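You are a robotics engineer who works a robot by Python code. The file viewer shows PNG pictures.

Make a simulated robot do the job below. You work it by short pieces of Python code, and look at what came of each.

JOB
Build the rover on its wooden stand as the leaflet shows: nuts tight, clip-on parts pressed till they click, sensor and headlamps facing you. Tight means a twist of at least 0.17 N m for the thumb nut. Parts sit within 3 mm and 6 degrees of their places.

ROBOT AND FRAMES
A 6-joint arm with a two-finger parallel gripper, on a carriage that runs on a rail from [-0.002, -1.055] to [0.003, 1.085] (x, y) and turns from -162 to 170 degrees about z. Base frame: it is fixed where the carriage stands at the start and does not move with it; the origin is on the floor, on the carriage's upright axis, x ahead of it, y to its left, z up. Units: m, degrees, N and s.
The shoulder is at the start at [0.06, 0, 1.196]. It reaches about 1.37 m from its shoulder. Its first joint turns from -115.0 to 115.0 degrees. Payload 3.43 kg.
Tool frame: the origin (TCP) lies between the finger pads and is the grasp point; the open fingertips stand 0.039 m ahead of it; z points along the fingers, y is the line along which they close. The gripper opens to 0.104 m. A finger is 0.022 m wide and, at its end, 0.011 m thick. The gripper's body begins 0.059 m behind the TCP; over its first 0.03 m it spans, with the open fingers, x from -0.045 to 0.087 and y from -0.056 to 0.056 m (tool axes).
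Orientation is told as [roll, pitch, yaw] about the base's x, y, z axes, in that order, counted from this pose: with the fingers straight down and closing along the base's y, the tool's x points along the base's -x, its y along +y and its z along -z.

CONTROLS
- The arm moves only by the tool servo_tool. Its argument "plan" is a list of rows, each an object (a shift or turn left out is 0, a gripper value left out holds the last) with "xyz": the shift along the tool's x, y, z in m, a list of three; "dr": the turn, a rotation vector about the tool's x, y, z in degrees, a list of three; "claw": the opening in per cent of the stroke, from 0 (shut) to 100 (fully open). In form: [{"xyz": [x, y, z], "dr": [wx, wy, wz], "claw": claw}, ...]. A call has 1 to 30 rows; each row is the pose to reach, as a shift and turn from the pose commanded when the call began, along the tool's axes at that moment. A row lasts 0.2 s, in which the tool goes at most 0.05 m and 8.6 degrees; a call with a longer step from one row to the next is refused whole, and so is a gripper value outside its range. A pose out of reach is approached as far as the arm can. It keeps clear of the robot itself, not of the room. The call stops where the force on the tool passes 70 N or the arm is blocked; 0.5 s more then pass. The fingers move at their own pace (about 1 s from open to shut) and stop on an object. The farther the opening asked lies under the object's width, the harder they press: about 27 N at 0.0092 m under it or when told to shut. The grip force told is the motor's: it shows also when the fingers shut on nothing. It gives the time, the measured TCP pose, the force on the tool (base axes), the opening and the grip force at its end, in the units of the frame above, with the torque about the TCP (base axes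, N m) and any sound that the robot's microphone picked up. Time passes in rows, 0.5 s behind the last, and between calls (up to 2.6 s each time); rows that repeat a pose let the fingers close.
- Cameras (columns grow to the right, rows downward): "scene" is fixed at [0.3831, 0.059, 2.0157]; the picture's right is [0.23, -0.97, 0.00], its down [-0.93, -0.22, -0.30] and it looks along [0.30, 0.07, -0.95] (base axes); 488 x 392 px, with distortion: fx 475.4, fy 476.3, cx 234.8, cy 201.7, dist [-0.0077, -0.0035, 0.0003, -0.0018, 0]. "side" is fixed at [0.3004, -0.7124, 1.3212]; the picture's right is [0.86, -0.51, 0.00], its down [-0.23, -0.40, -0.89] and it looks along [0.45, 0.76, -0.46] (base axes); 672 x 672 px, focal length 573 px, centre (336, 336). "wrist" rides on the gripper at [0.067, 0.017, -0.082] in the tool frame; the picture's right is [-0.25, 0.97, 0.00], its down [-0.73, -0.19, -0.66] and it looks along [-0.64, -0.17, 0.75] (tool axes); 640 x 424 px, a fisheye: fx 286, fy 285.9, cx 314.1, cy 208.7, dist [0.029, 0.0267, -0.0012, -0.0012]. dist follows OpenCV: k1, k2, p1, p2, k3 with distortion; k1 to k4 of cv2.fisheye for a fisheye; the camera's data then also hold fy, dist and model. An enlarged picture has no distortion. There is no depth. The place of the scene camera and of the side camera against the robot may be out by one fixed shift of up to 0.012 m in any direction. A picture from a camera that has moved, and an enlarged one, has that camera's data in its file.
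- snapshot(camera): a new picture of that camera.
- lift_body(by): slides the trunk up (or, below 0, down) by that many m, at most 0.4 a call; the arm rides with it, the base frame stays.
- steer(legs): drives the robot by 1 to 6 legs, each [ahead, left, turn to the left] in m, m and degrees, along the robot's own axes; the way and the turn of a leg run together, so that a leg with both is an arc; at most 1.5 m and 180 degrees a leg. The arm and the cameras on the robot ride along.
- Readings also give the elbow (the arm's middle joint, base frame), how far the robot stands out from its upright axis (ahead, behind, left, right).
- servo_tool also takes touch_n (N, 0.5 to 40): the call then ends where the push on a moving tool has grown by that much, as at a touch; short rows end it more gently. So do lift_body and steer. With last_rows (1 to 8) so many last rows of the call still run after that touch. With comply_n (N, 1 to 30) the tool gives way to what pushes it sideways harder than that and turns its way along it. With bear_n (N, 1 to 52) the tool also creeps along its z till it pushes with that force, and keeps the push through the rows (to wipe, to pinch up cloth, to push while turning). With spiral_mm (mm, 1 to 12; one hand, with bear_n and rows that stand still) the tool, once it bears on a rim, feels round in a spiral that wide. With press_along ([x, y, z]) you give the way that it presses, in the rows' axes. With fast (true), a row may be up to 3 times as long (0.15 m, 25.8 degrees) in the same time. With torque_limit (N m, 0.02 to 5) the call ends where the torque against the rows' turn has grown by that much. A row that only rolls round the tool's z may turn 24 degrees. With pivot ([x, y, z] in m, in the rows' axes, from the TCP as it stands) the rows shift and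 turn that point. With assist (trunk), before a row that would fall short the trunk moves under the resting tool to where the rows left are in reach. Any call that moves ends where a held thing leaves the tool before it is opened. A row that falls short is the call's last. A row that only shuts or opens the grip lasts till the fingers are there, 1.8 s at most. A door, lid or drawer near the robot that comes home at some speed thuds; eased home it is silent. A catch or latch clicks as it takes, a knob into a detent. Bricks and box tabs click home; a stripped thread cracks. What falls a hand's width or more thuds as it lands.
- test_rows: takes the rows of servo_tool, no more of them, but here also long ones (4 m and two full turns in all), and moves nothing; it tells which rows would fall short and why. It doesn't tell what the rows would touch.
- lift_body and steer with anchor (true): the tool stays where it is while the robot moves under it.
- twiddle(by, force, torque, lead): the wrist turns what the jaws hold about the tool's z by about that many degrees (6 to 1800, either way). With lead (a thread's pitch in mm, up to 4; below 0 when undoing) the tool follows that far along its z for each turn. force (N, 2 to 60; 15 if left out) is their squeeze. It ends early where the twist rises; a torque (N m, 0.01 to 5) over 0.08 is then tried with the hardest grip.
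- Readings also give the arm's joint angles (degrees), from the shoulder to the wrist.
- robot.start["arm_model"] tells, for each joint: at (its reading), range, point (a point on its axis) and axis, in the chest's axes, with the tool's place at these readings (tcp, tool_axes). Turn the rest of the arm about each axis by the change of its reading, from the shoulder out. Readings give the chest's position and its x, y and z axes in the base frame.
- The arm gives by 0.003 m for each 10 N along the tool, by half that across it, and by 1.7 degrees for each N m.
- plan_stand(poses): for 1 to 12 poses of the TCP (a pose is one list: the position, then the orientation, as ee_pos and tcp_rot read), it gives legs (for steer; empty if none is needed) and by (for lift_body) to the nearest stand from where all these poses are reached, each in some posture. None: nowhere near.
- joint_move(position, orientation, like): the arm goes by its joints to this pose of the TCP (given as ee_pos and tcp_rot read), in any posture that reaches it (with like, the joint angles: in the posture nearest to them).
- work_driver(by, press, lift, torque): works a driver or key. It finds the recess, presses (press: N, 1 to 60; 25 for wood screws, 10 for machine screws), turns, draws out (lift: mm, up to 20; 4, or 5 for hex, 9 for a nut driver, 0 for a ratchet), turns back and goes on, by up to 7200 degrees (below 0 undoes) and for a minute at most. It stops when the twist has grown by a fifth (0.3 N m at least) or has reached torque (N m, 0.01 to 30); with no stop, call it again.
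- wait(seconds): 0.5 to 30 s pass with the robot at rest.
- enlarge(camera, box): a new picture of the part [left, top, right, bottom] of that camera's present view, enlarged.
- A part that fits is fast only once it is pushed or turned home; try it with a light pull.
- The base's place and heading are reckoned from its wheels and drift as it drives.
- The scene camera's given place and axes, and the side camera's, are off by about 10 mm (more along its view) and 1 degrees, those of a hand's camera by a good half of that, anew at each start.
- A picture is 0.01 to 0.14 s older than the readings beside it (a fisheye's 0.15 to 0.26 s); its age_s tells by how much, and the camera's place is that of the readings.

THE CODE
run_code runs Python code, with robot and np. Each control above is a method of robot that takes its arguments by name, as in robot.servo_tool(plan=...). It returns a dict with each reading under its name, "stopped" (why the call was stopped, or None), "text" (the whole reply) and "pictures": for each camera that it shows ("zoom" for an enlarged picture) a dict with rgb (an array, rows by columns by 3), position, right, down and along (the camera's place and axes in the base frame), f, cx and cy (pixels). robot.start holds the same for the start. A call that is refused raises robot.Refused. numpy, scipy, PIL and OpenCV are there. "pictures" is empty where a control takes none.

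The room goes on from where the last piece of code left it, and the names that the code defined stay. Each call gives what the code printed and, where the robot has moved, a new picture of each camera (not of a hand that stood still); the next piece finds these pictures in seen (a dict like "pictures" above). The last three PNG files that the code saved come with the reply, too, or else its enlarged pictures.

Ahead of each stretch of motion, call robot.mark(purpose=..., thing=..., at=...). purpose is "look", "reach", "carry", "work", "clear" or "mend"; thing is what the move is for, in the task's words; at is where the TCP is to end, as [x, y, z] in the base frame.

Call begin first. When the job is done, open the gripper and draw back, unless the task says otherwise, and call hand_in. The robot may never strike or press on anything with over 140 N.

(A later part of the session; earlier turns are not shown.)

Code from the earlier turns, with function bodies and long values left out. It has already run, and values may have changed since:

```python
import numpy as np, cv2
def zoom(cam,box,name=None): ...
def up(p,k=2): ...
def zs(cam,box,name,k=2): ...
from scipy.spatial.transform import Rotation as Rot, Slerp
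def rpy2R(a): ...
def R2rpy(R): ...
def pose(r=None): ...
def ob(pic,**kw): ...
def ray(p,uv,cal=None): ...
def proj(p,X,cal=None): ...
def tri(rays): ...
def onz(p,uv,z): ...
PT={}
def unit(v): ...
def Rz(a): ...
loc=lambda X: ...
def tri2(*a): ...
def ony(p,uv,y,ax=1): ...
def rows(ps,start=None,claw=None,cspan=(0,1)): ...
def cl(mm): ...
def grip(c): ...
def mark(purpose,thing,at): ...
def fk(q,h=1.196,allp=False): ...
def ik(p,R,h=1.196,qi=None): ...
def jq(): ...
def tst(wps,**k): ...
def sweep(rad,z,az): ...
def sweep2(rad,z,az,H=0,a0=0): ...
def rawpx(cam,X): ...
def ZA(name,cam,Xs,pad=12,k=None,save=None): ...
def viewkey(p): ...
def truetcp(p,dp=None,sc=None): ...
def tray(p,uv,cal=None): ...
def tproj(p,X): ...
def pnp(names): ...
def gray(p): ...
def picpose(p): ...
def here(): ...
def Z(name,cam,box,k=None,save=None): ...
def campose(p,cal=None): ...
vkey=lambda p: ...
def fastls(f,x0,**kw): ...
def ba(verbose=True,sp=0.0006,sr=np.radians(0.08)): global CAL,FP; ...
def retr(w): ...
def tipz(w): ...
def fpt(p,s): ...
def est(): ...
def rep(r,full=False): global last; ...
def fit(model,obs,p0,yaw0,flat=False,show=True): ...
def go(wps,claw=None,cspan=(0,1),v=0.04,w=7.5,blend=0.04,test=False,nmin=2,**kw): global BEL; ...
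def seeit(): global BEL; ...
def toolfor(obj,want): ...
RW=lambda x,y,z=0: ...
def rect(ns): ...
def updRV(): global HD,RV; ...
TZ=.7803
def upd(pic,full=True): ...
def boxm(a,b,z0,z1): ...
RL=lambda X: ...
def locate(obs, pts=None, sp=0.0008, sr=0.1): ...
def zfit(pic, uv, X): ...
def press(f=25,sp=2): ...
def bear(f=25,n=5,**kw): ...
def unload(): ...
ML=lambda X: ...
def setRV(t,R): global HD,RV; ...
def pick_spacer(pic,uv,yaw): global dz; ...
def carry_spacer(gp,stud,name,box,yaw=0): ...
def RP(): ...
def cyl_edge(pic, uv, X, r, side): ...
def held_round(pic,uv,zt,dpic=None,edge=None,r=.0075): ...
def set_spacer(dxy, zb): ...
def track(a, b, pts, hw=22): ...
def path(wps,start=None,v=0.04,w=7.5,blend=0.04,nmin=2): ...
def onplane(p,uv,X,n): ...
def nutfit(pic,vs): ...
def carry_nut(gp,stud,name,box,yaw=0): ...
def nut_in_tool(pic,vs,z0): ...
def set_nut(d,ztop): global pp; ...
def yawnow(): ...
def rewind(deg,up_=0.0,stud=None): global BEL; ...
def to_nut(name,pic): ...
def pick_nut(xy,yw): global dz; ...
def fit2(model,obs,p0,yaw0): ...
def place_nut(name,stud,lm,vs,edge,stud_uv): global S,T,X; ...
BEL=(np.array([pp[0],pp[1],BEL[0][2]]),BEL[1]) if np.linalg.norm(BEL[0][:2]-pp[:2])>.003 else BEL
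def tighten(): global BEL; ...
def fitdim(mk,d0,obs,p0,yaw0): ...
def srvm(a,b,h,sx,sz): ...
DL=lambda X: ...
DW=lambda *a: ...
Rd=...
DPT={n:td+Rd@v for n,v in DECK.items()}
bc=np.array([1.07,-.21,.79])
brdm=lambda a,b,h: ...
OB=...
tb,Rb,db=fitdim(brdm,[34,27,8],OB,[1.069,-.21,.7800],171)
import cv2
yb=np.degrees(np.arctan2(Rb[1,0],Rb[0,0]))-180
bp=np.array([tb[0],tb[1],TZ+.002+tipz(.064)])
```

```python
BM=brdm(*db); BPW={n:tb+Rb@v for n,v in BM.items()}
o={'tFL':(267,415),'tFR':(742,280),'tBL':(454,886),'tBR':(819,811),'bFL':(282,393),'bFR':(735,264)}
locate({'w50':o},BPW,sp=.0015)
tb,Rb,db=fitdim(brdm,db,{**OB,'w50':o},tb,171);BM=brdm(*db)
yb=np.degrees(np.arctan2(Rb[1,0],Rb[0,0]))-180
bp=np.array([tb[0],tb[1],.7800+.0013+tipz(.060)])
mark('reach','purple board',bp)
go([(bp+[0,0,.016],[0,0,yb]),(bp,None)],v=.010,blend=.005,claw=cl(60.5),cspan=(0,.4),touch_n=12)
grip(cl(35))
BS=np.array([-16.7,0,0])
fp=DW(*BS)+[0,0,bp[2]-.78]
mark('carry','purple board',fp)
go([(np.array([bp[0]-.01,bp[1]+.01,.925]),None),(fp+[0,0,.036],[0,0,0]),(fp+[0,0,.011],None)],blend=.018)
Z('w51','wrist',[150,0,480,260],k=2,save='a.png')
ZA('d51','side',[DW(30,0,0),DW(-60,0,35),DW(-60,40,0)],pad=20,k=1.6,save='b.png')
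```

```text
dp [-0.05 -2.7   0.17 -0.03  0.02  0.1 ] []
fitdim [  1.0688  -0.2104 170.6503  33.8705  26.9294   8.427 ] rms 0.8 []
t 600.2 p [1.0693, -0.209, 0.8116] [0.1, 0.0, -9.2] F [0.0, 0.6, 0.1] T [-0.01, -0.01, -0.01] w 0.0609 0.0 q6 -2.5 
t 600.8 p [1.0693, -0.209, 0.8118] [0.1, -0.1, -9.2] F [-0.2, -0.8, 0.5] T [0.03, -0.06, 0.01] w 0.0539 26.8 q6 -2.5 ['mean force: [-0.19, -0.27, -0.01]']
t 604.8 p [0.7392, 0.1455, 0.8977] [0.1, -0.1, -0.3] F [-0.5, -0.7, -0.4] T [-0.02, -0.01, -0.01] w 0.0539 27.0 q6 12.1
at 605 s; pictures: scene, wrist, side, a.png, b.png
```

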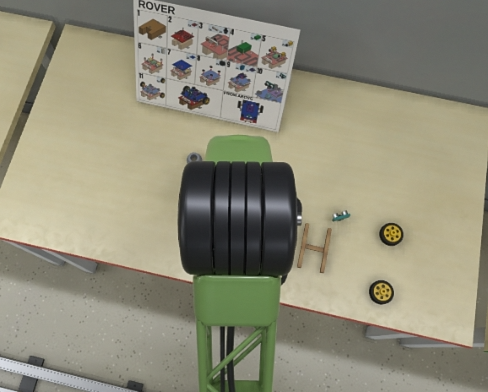

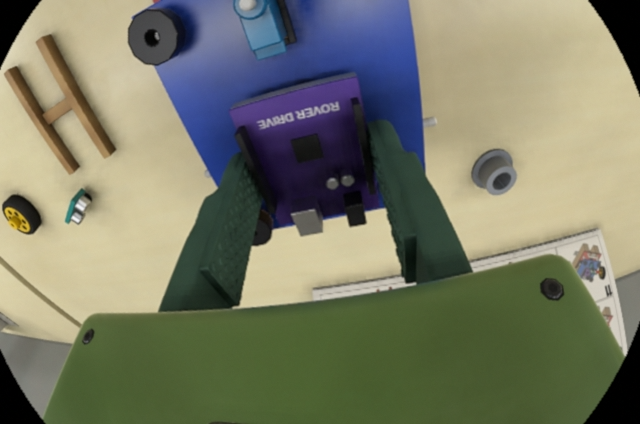

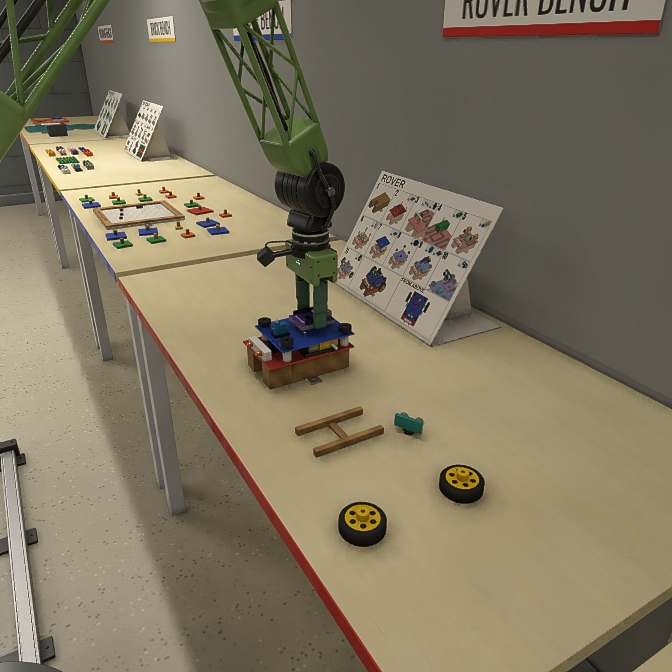

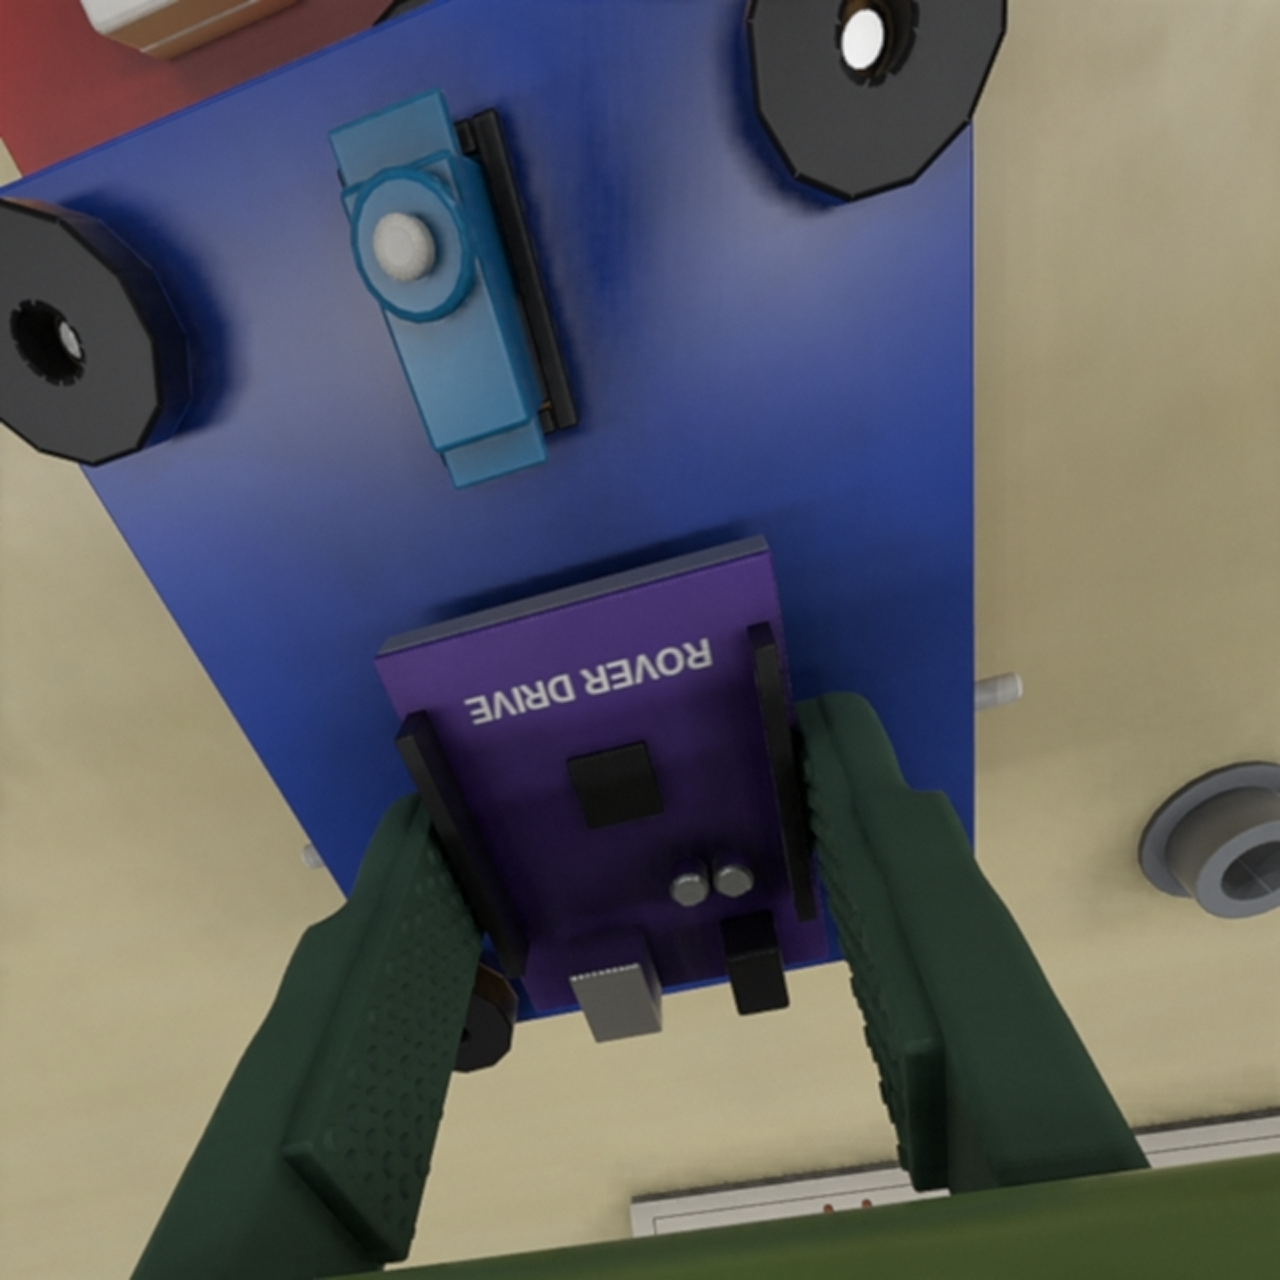

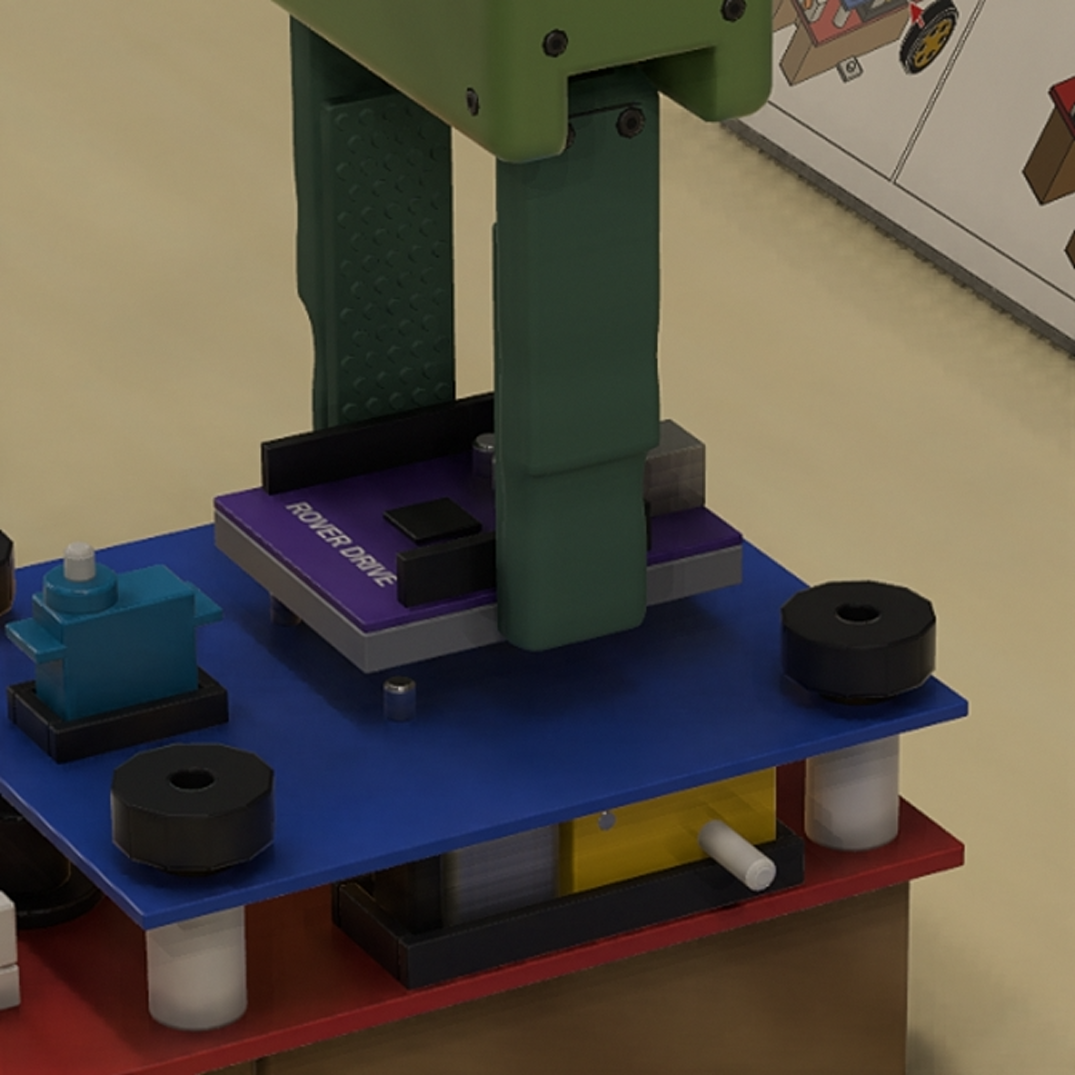

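```python
LM={**RP(),**DPT,'n1':RW(45.2,47.1,39.3),'n2':RW(45.2,-47.1,39.3),'frFR':DW(63.9,-9.2,6),'frBR':DW(34.1,-9.2,6)}
locate({'w51':{'rs2':(863,40),'n1':(47,342),'frFR':(495,110),'frBR':(575,425)}},LM)
ob_={'d51':{'tFR':(214,499),'bFR':(214,546),'tFL':(366,624),'bFL':(364,674),'tBL':(742,536),'bBL':(742,581)},'w51':{'tFL':(375,659),'tFR':(768,551),'bFL':(390,638),'bFR':(762,535),'tBL':(535,1012)}}
tt,RR=fit(BM,ob_,fp-[0,0,.02],180)
print(DL(tt),np.degrees(Rot.from_matrix(Rd.T@RR).as_rotvec()), BEL[1].T@(tt-BEL[0]))
X=tri2('w51',(400,247),'d51',(79,548));print(DL(X[0]),X[1]);SH=X[0]
print(proj('d51',DPT['bp3']),proj('d51',DPT['bc3']),proj('d51',DPT['bc2']))
```

```text
dp [-0.44  0.3   0.77 -0.02  0.01  0.04] [('frBR', [5.0, 2.0])]
fit [  0.7387   0.1462   0.8659 179.5901   0.07     0.2037] rms 1.6 [('w51', 'tBL', [2.0, -5.0])]
[-16.6151  -1.9885  11.6205] [ 0.0711  0.2033 -0.6246] [-0.0003 -0.0002  0.0332]
[54.7075  0.1194 31.7648] 0.00020975828359953353
[398.7992 683.2955] [145.9915 914.397 ] [967.1023 700.1451]
at 605 s; pictures: none, as the robot has not moved
```

```python
pp,Rp=toolfor((tt,RR),(DW(-16.7,0,0),Rd))
Rp=rpy2R([0,0,R2rpy(Rp)[2]])
mark('carry','purple board',pp)
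go([(pp+[0,0,.008],Rp),(pp+[0,0,-.002],None)],v=.003,blend=0,touch_n=6)
print('over seat',(est()[0]-pp)*1000)
ZA('d52','side',[DW(30,0,0),DW(-60,0,25),DW(-60,40,0)],pad=12,k=1.4,save='b.png')
for n in ('bFL','tFL','tFR','tBL'): print(n,proj('d52',DW(-16.7,0,0)+Rd@BM[n]))
```

```text
t 606.9 p [0.7385, 0.1424, 0.8865] [0.0, -0.2, 0.2] F [0.1, 0.7, -0.1] T [-0.03, 0.02, -0.02] w 0.0539 26.6 q6 11.5 ['heard: snap', "stopped in row 7: the force on the tool changed by as much as was asked; the commanded pose now lies on the row's line, as far along as the tool got"]
over seat [ 0.7979 -0.7989 -0.757 ]
bFL [300.8284 658.0979]
tFL [299.7265 607.3239]
tFR [137.7019 472.7044]
tBL [693.6753 509.4272]
at 607 s; pictures: scene, wrist, side, b.png
```

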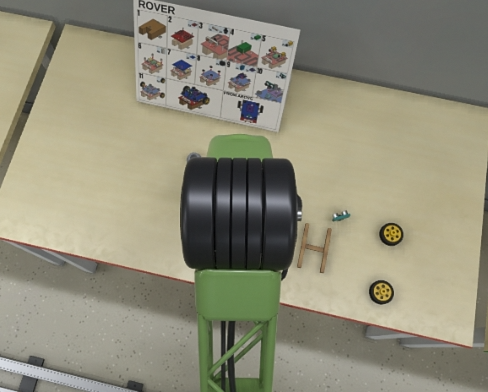

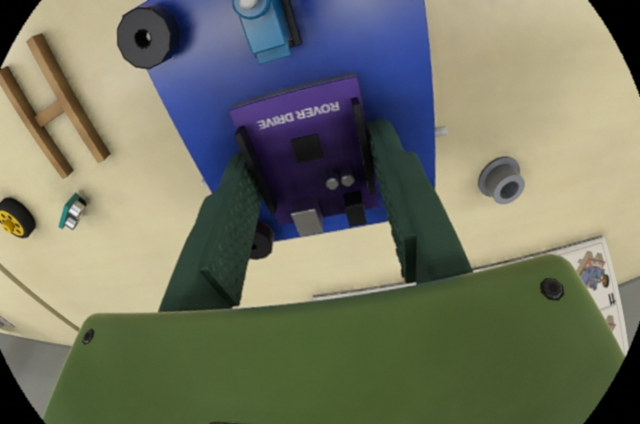

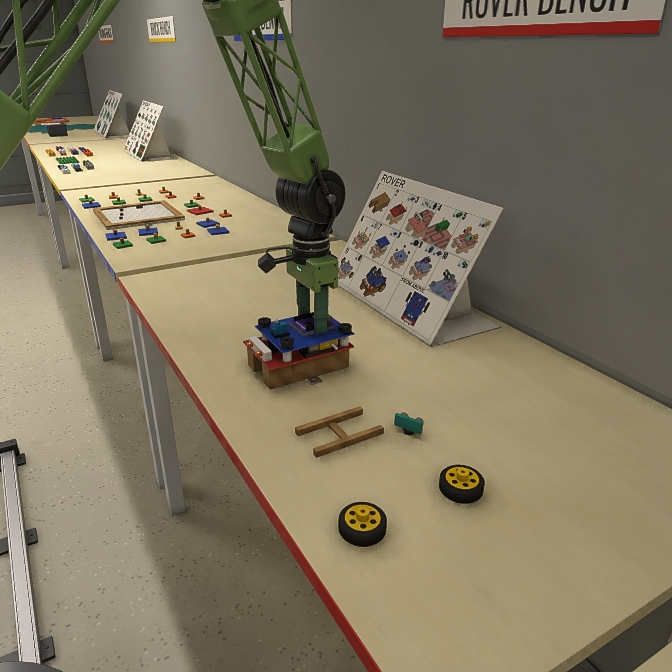

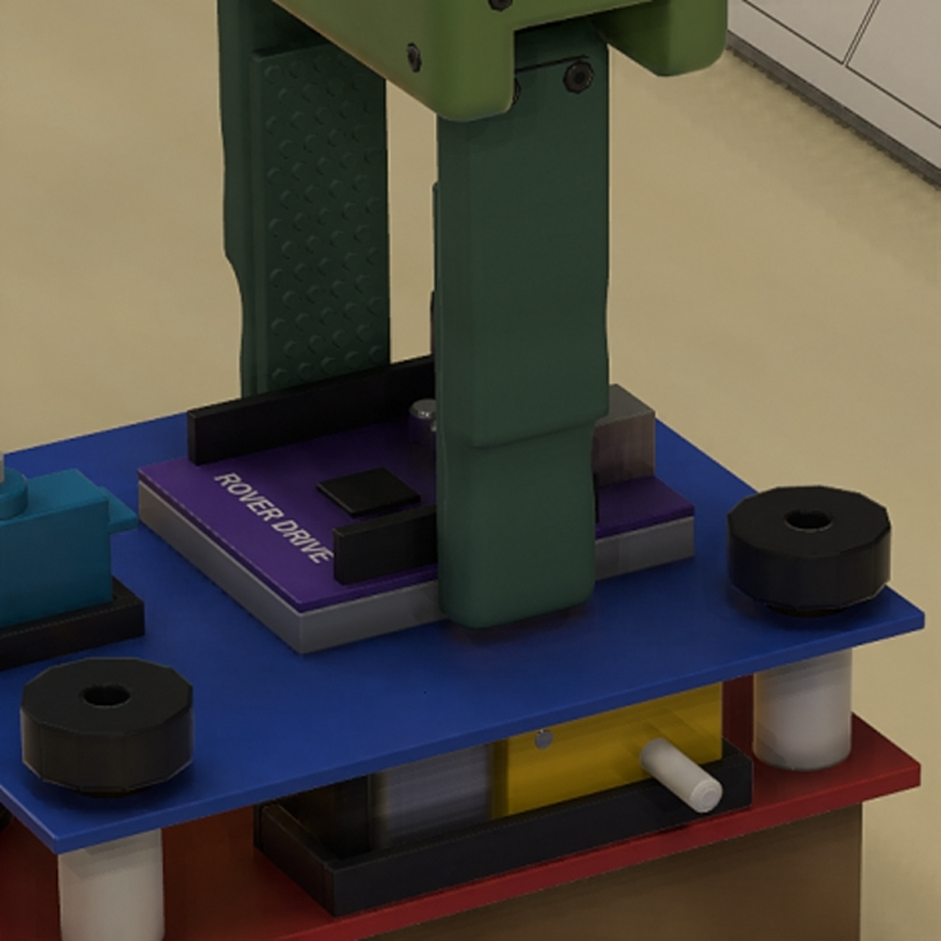

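```python
senm=lambda a,b,z0,z1:boxm(a,b,z0,z1)
# +x = transducer side (heading 28), left = heading 118 (world +y side)
OS={'dS':{'tBL':(423,257),'tFL':(444,236),'tBR':(782,379),'tFR':(800,353),'bBL':(414,401),'bBR':(770,524),'bFR':(789,499)},'sS':{'tBL':(297,296),'tFL':(287,278),'tBR':(471,250),'tFR':(464,230),'bBL':(281,319),'bFL':(272,300)}}
tn,Rn,dn=fitdim(senm,[2.5,22.5,9.3,29.6],OS,[.76,-.13,.78],28)
NL=lambda X:Rn.T@(np.array(X)-tn)*1000
P=np.array([NL(onz('dS',uv,.7800)) for uv in [(545,510),(556,523),(580,534),(610,538),(640,534),(662,524),(673,511)]])[:,:2]
c=np.linalg.lstsq(np.c_[2*P,np.ones(len(P))],(P**2).sum(1),rcond=None)[0];print('hub',c[:2],np.sqrt(c[2]+c[:2]@c[:2]))
for a,b in [((524,447),(334,310)),((647,489),(396,294))]:
    X=tri2('dS',a,'sS',b);print(NL(X[0]),X[1])
print(NL(onz('sS',(352,243),.786)),NL(onz('sS',(356,310),.78)))
for uv in [(304,232),(401,205)]:print(NL(onz('sS',uv,.78+.0275)))
yn=np.degrees(np.arctan2(Rn[1,0],Rn[0,0]))-180;print(yn)
npk=np.array([tn[0],tn[1],.78+.009+tipz(.045)])
go([(BEL[0]+[0,0,.04],None),(np.array([npk[0],npk[1]+.1,.925]),[0,0,yn/2]),(np.array([npk[0],npk[1]+.005,.89]),[0,0,yn]),(npk+[0,0,.035],None),(npk,None)],blend=.015,test=True)
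```

```text
fitdim [ 0.7597 -0.13   28.3223  2.705  22.7294  9.1779 29.5401] rms 0.9 []
hub [3.6749 0.263 ] 7.9919149397802
[-3.6126  8.3788  8.4463] 0.00044128006871335207
[-4.0133 -7.6214  8.8824] 0.00035850572745824036
[11.7485 -1.9774  6.    ] [-3.7313  1.0665  0.    ]
[13.1299 14.7022 27.5   ]
[ 13.2319 -10.5399  27.5   ]
-151.67770423813317
27 every row is in reach
at 607 s; pictures: scene, wrist, side
```

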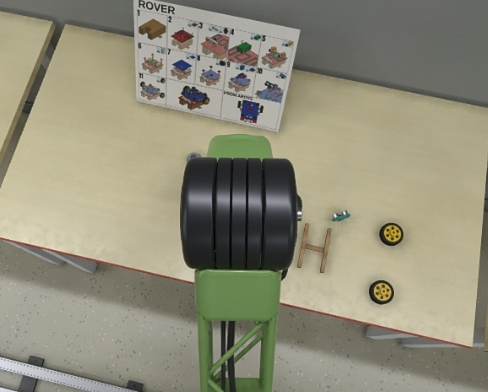

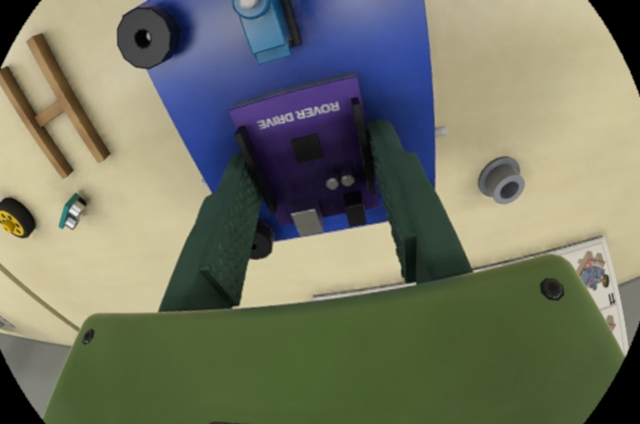

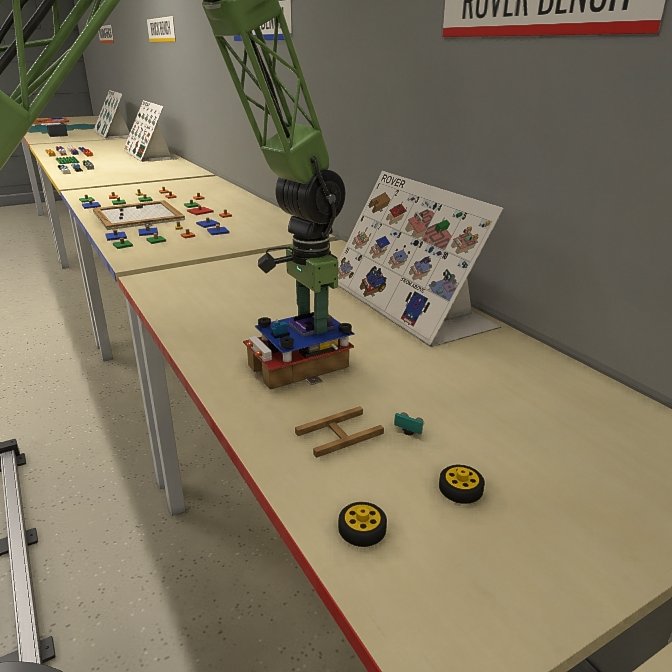

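```python
print([NL(onz('sS',uv,.7915)).round(1) for uv in [(231,385),(269,392)]], tri2('sS',(269,392),'dS',(279,436)))
npk=tn+Rn@np.array([.002,0,.0135+tipz(.0454)])
mark('clear','purple board',BEL[0]+[0,0,.04])
grip(cl(61))
mark('reach','sensor',npk)
go([(BEL[0]+[0,0,.04],None),(np.array([npk[0],npk[1]+.1,.925]),[0,0,yn*.6]),(np.array([npk[0],npk[1]+.005,.89]),[0,0,yn]),(npk+[0,0,.03],None)],blend=.015,claw=cl(55),cspan=(.4,1))
Z('w53','wrist',[220,40,410,220],k=1.8,save='a.png')
ZA('d53','side',[RW(80,-60,0),RW(80,60,0),RW(-85,60,0),RW(-85,-60,40)],pad=8,k=1.6,save='b.png')
```

```text
[array([-15.7,  40.4,  11.5]), array([-19.9,  31.9,  11.5])] (array([ 0.727 , -0.1114,  0.7912]), np.float64(1.7458075648716706e-05))
t 607.5 p [0.7408, 0.1424, 0.887] [0.1, -0.2, 0.7] F [0.3, 0.4, -0.8] T [-0.01, 0.01, 0.03] w 0.0613 0.2 q6 11.0 ['mean force: [-0.05, 0.59, 0.15]']
t 612.7 p [0.7623, -0.131, 0.852] [-0.1, 0.1, -151.3] F [0.4, 0.1, 0.8] T [0.03, 0.0, 0.03] w 0.0553 0.1 q6 140.4
at 613 s; pictures: scene, wrist, side, a.png, b.png
```

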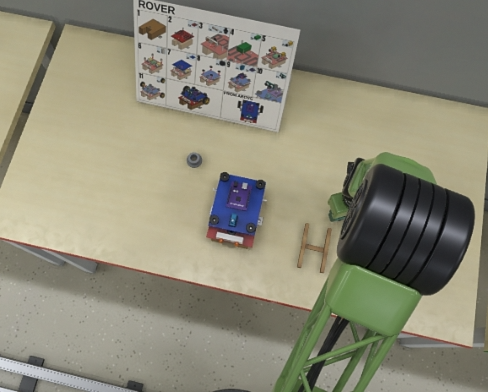

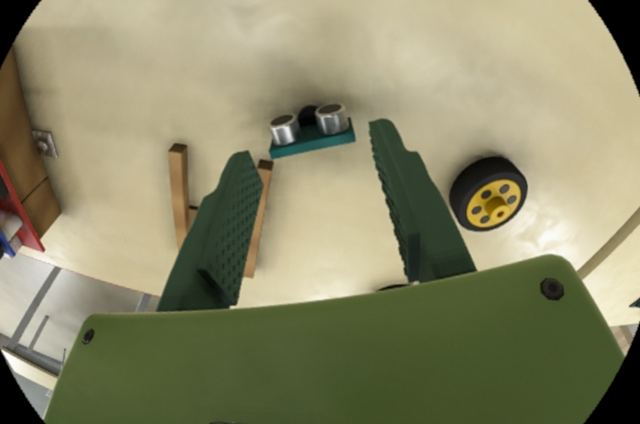

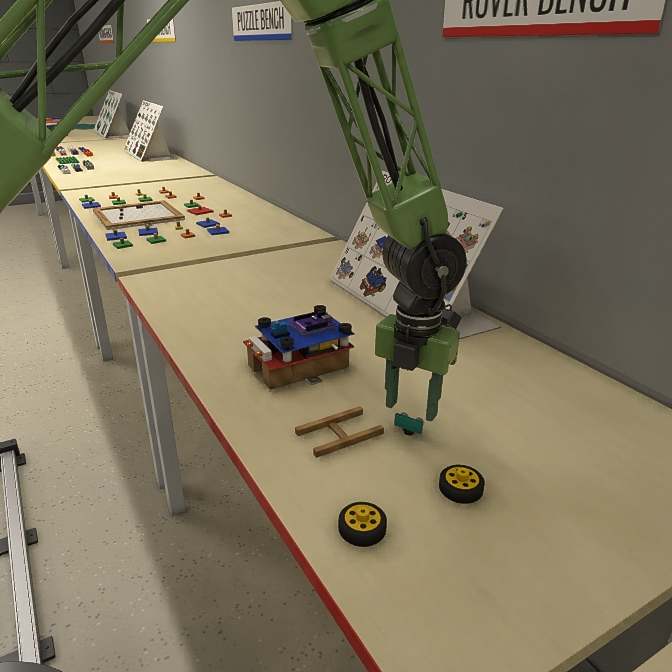

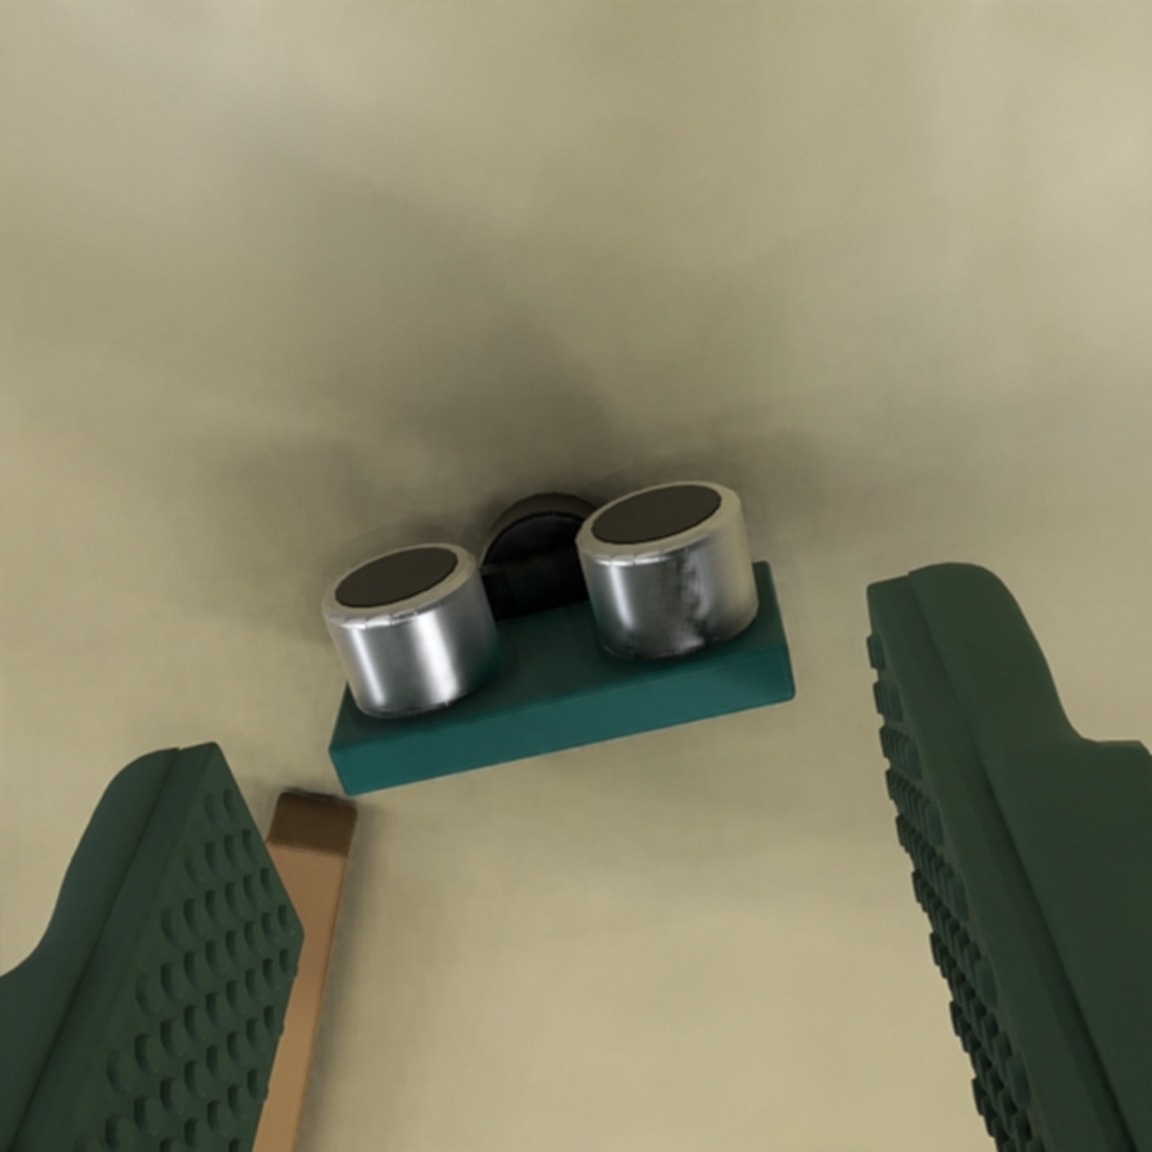

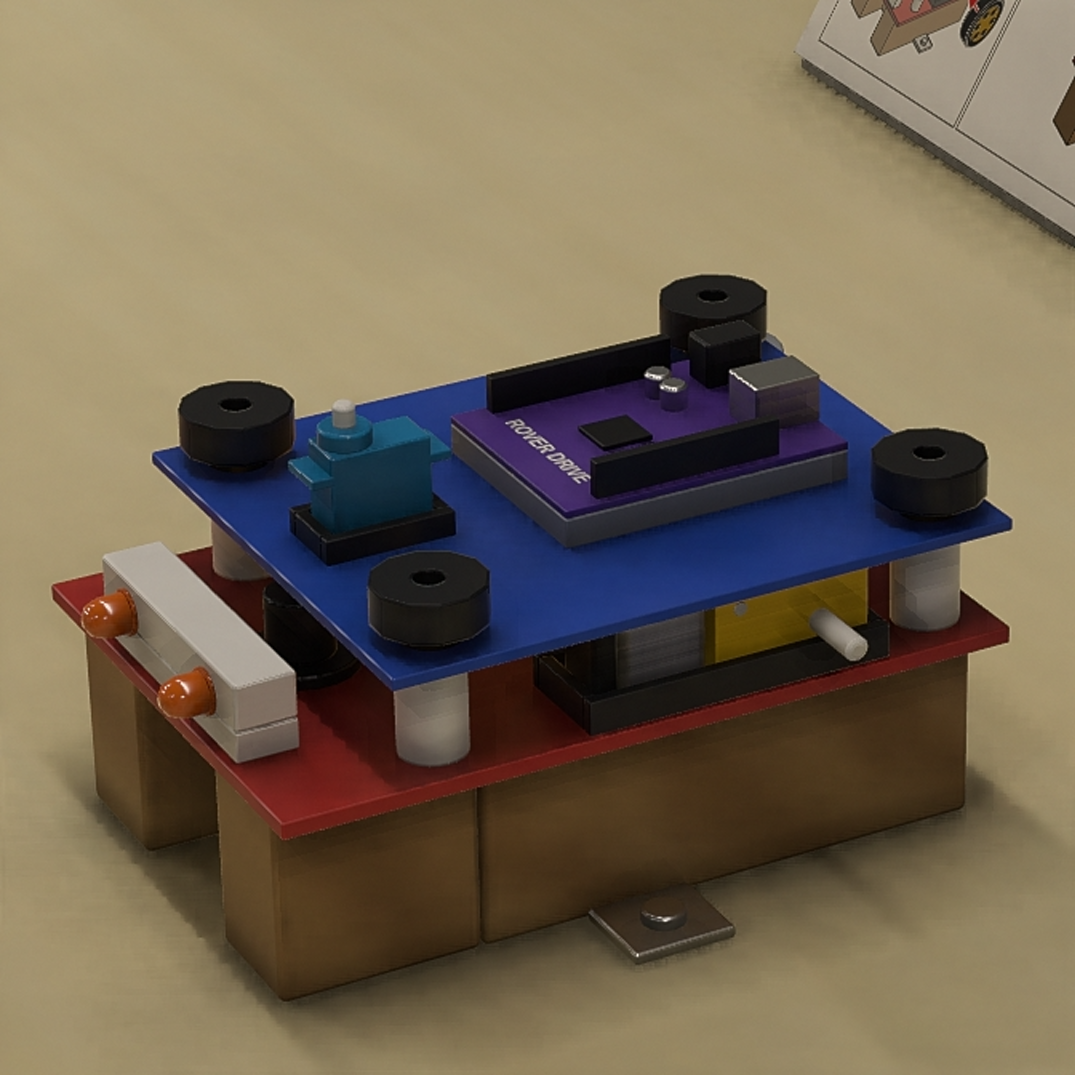

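```python
NM=senm(*dn); NP={n:tn+Rn@v for n,v in NM.items()}
o={'tFL':(329,748),'tBL':(346,795),'tFR':(785,644),'tBR':(795,697),'bFR':(768,561)}
locate({'w53':o},NP,sp=.0015)
tn,Rn,dn=fitdim(senm,dn,{**OS,'w53':o},tn,28.3);NM=senm(*dn)
P=np.array([NL(onz('w53',uv,.7800)) for uv in [(497,520),(520,500),(550,492),(575,495),(596,506)]]);print(P)
P=np.array([NL(onz('w53',uv,.7800+.006)) for uv in [(482,565),(492,540),(520,517),(555,511),(585,516)]]);print(P)
for uv in [(397,577),(656,514)]: print(onplane('w53',uv,tn+Rn@[.0135,0,0],Rn[:,0]) if False else NL(onz('w53',uv,.78+.0193)))
yn=np.degrees(np.arctan2(Rn[1,0],Rn[0,0]))-180
npk=tn+Rn@np.array([.002,0,.0105+tipz(.0454)])
mark('reach','sensor',npk)
go([(npk+[0,0,.02],[0,0,yn]),(npk,None)],v=.012,blend=.005)
grip(cl(28))
fp=DW(54.6-3.9+2,0,26.3)+[0,0,npk[2]-.78]
mark('carry','sensor',fp)
go([(np.array([npk[0],npk[1],.87]),None),(np.array([npk[0]-.03,npk[1]+.1,.95]),[0,0,yn*.45]),(fp+[0,0,.032],[0,0,0]),(fp+[0,0,.011],None)],blend=.018)
Z('w54','wrist',[170,20,450,260],k=2,save='a.png')
ZA('d54','side',[DW(54,0,0),DW(54,0,70)],pad=20,k=1.6,save='b.png')
```

```text
dp [-1.1  -0.08  1.24  0.04 -0.01  0.05] []
fitdim [ 0.7597 -0.13   28.2175  2.7079 22.7406  9.2393 29.5008] rms 0.9 []
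[[10.098   4.7998  0.    ]
 [11.5913  1.7977  0.    ]
 [11.6458 -1.5548  0.    ]
 [10.6915 -4.0801  0.    ]
 [ 9.0007 -5.9928  0.    ]]
[[ 7.9634  6.7674  6.    ]
 [10.315   4.9791  6.    ]
 [11.9617  1.4619  6.    ]
 [11.6941 -2.2441  6.    ]
 [10.4368 -5.1516  6.    ]]
[13.8996 12.9323 19.3   ]
[ 13.891  -13.0215  19.3   ]
t 614.1 p [0.7616, -0.1293, 0.817] [-0.1, 0.0, -151.8] F [-0.4, -0.3, -0.8] T [0.02, -0.05, 0.01] w 0.0553 0.0 q6 140.9 
t 614.9 p [0.7615, -0.1292, 0.8171] [-0.1, 0.0, -151.8] F [0.6, -0.9, -0.6] T [0.03, -0.03, 0.0] w 0.0459 26.2 q6 140.9 ['mean force: [-0.18, 0.21, 0.0]']
t 620.5 p [0.6718, 0.1448, 0.9276] [-0.2, 0.2, -0.1] F [0.6, 0.4, -0.1] T [-0.02, 0.04, 0.02] w 0.0459 27.0 q6 14.0
at 621 s; pictures: scene, wrist, side, a.png, b.png
```

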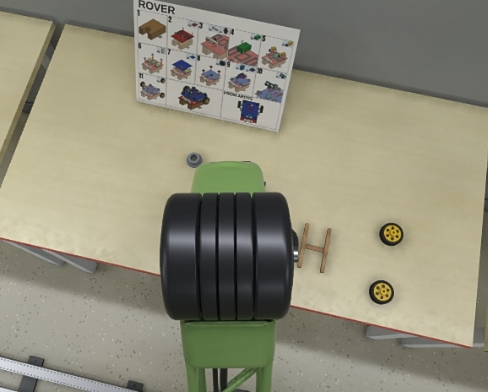

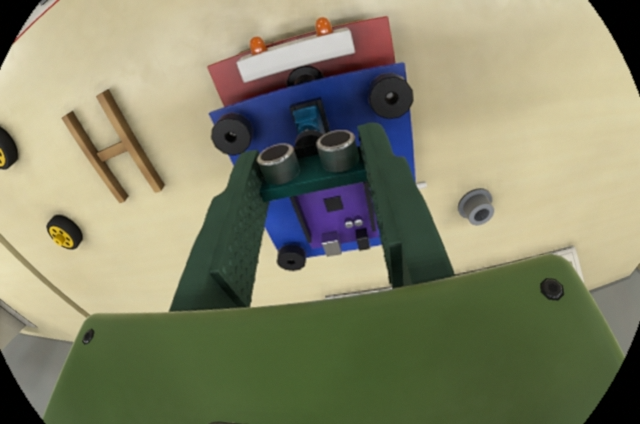

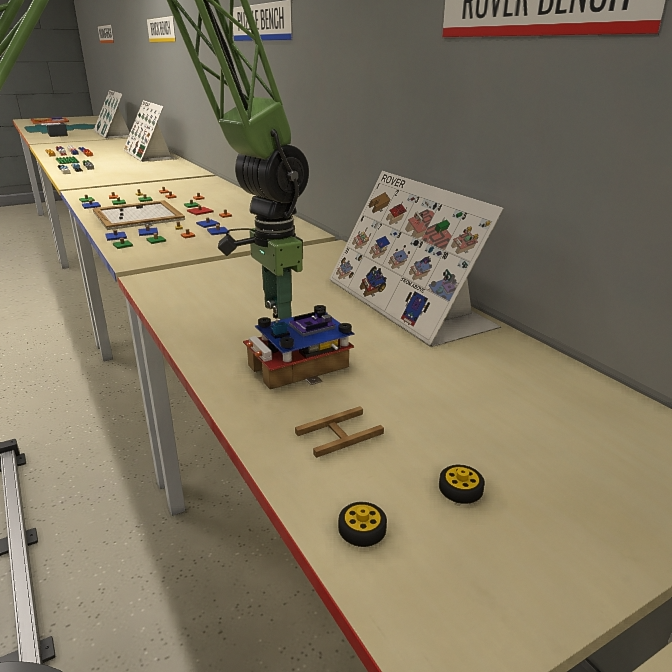

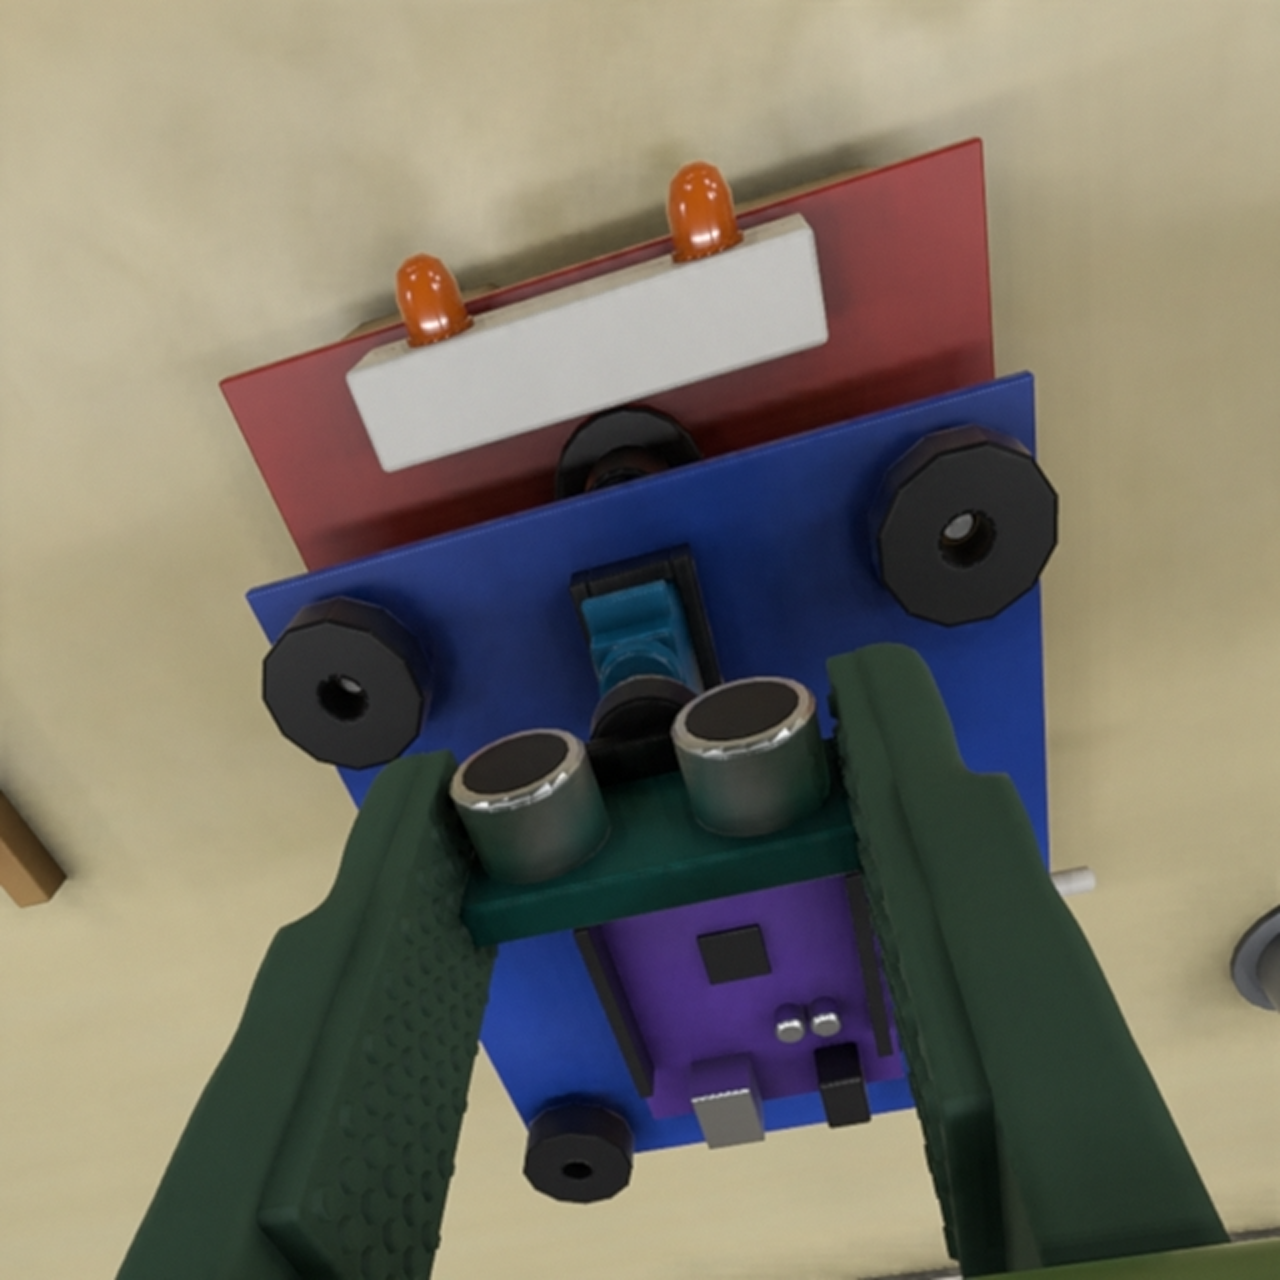

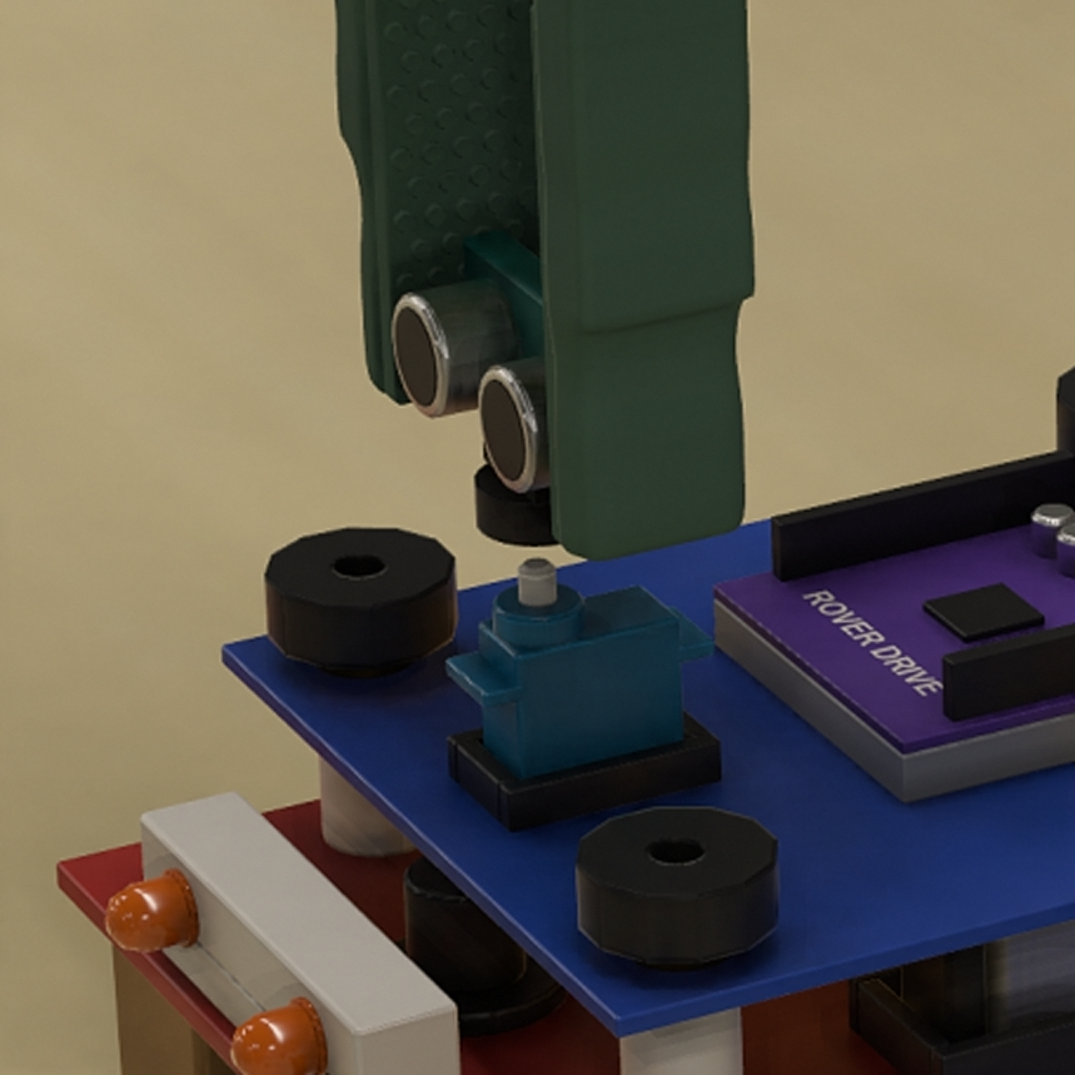

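```python
NM['xL']=np.array([13.9,13,19.3])/1000;NM['xR']=np.array([13.9,-13,19.3])/1000;NM['hub']=np.array([3.85,0,0])/1000
locate({'w54':{'rc1':(220,384),'rc2':(982,140),'bc3':(247,596),'bc4':(1033,378),'rs2':(958,527)}},{**RP(),**DPT})
ob_={'d54':{'xR':(415,356),'xL':(504,428),'tFR':(465,240),'tBR':(502,229)},'w54':{'xL':(515,763),'xR':(744,710),'tFL':(464,908),'tBL':(478,947)}}
tt,RR=fit(NM,ob_,fp-[0,0,.02],180)
hub=tt+RR@NM['hub'];print(DL(hub),np.degrees(Rot.from_matrix(Rd.T@RR).as_rotvec()), BEL[1].T@(hub-BEL[0]))
print(DL(SH),proj('d54',SH),proj('d54',SH-[0,0,.005]), cyl_edge('d54',(475,510),hub,.008,-1), cyl_edge('d54',(537,585),SH,0,0))
print(proj('w54',DW(49.1+16.2+.3,5.8,18.4)),proj('w54',DW(49.1+16.2+.3,-5.8,18.4)))
for nm,a,b in [('tabFL',(581,603),(481,699)),('tabFR',(665,581),(446,661))]:
    X=tri2('w54',a,'d54',b);print(nm,DL(X[0]),X[1])
```

```text
dp [-1.39  0.03  0.52 -0.03  0.06  0.05] []
fit [  0.6723   0.1454   0.8913 179.7205   0.1454  -1.3604] rms 1.9 []
[53.696  -1.5129 37.0508] [ 0.1395 -1.3611 -0.4923] [0.0023 0.0003 0.0371]
[54.7075  0.1194 31.7648] [535.0007 564.8028] [536.5846 600.838 ] (np.float64(0.6200462909966078), array([ 0.9166, -0.3997,  0.    ])) (np.float64(0.1777271773192096), array([ 0.9135, -0.4069,  0.    ]))
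[583.2104 603.3081] [663.9943 582.2148]
tabFL [65.592   6.1238 18.1909] 6.432273342894141e-05
tabFR [65.2246 -5.865  18.1894] 0.000425009616093284
at 621 s; pictures: none, as the robot has not moved
```

```python
pp=BEL[0]+Rd@np.array([1.25,1.6,-(37.05-26.3)])/1000
Rp=rpy2R([0,0,R2rpy(BEL[1])[2]+.4])
mark('carry','sensor',pp)
go([(pp+[0,0,.0075],Rp),(pp+[0,0,-.002],None)],v=.003,blend=0,touch_n=6)
print('over seat',(est()[0]-pp)*1000)
ZA('d55','side',[DW(54,0,10),DW(54,0,55)],pad=12,k=1.4,save='b.png')
print(proj('d55',DW(54.6-3.85+13.9,13,26.3+19.3)),proj('d55',DW(54.6-3.85+13.9,-13,26.3+19.3)))
```

```text
t 622.4 p [0.6703, 0.1421, 0.919] [0.1, -0.2, 0.1] F [-0.3, 1.6, 0.1] T [-0.02, -0.02, -0.03] w 0.0459 27.3 q6 12.7 ['heard: snap, pop', "stopped in row 7: the force on the tool changed by as much as was asked; the commanded pose now lies on the row's line, as far along as the tool got"]
over seat [ 1.02   -0.1906  0.5013]
[409.9108 413.0549] [284.9936 306.3761]
at 622 s; pictures: scene, wrist, side, b.png
```

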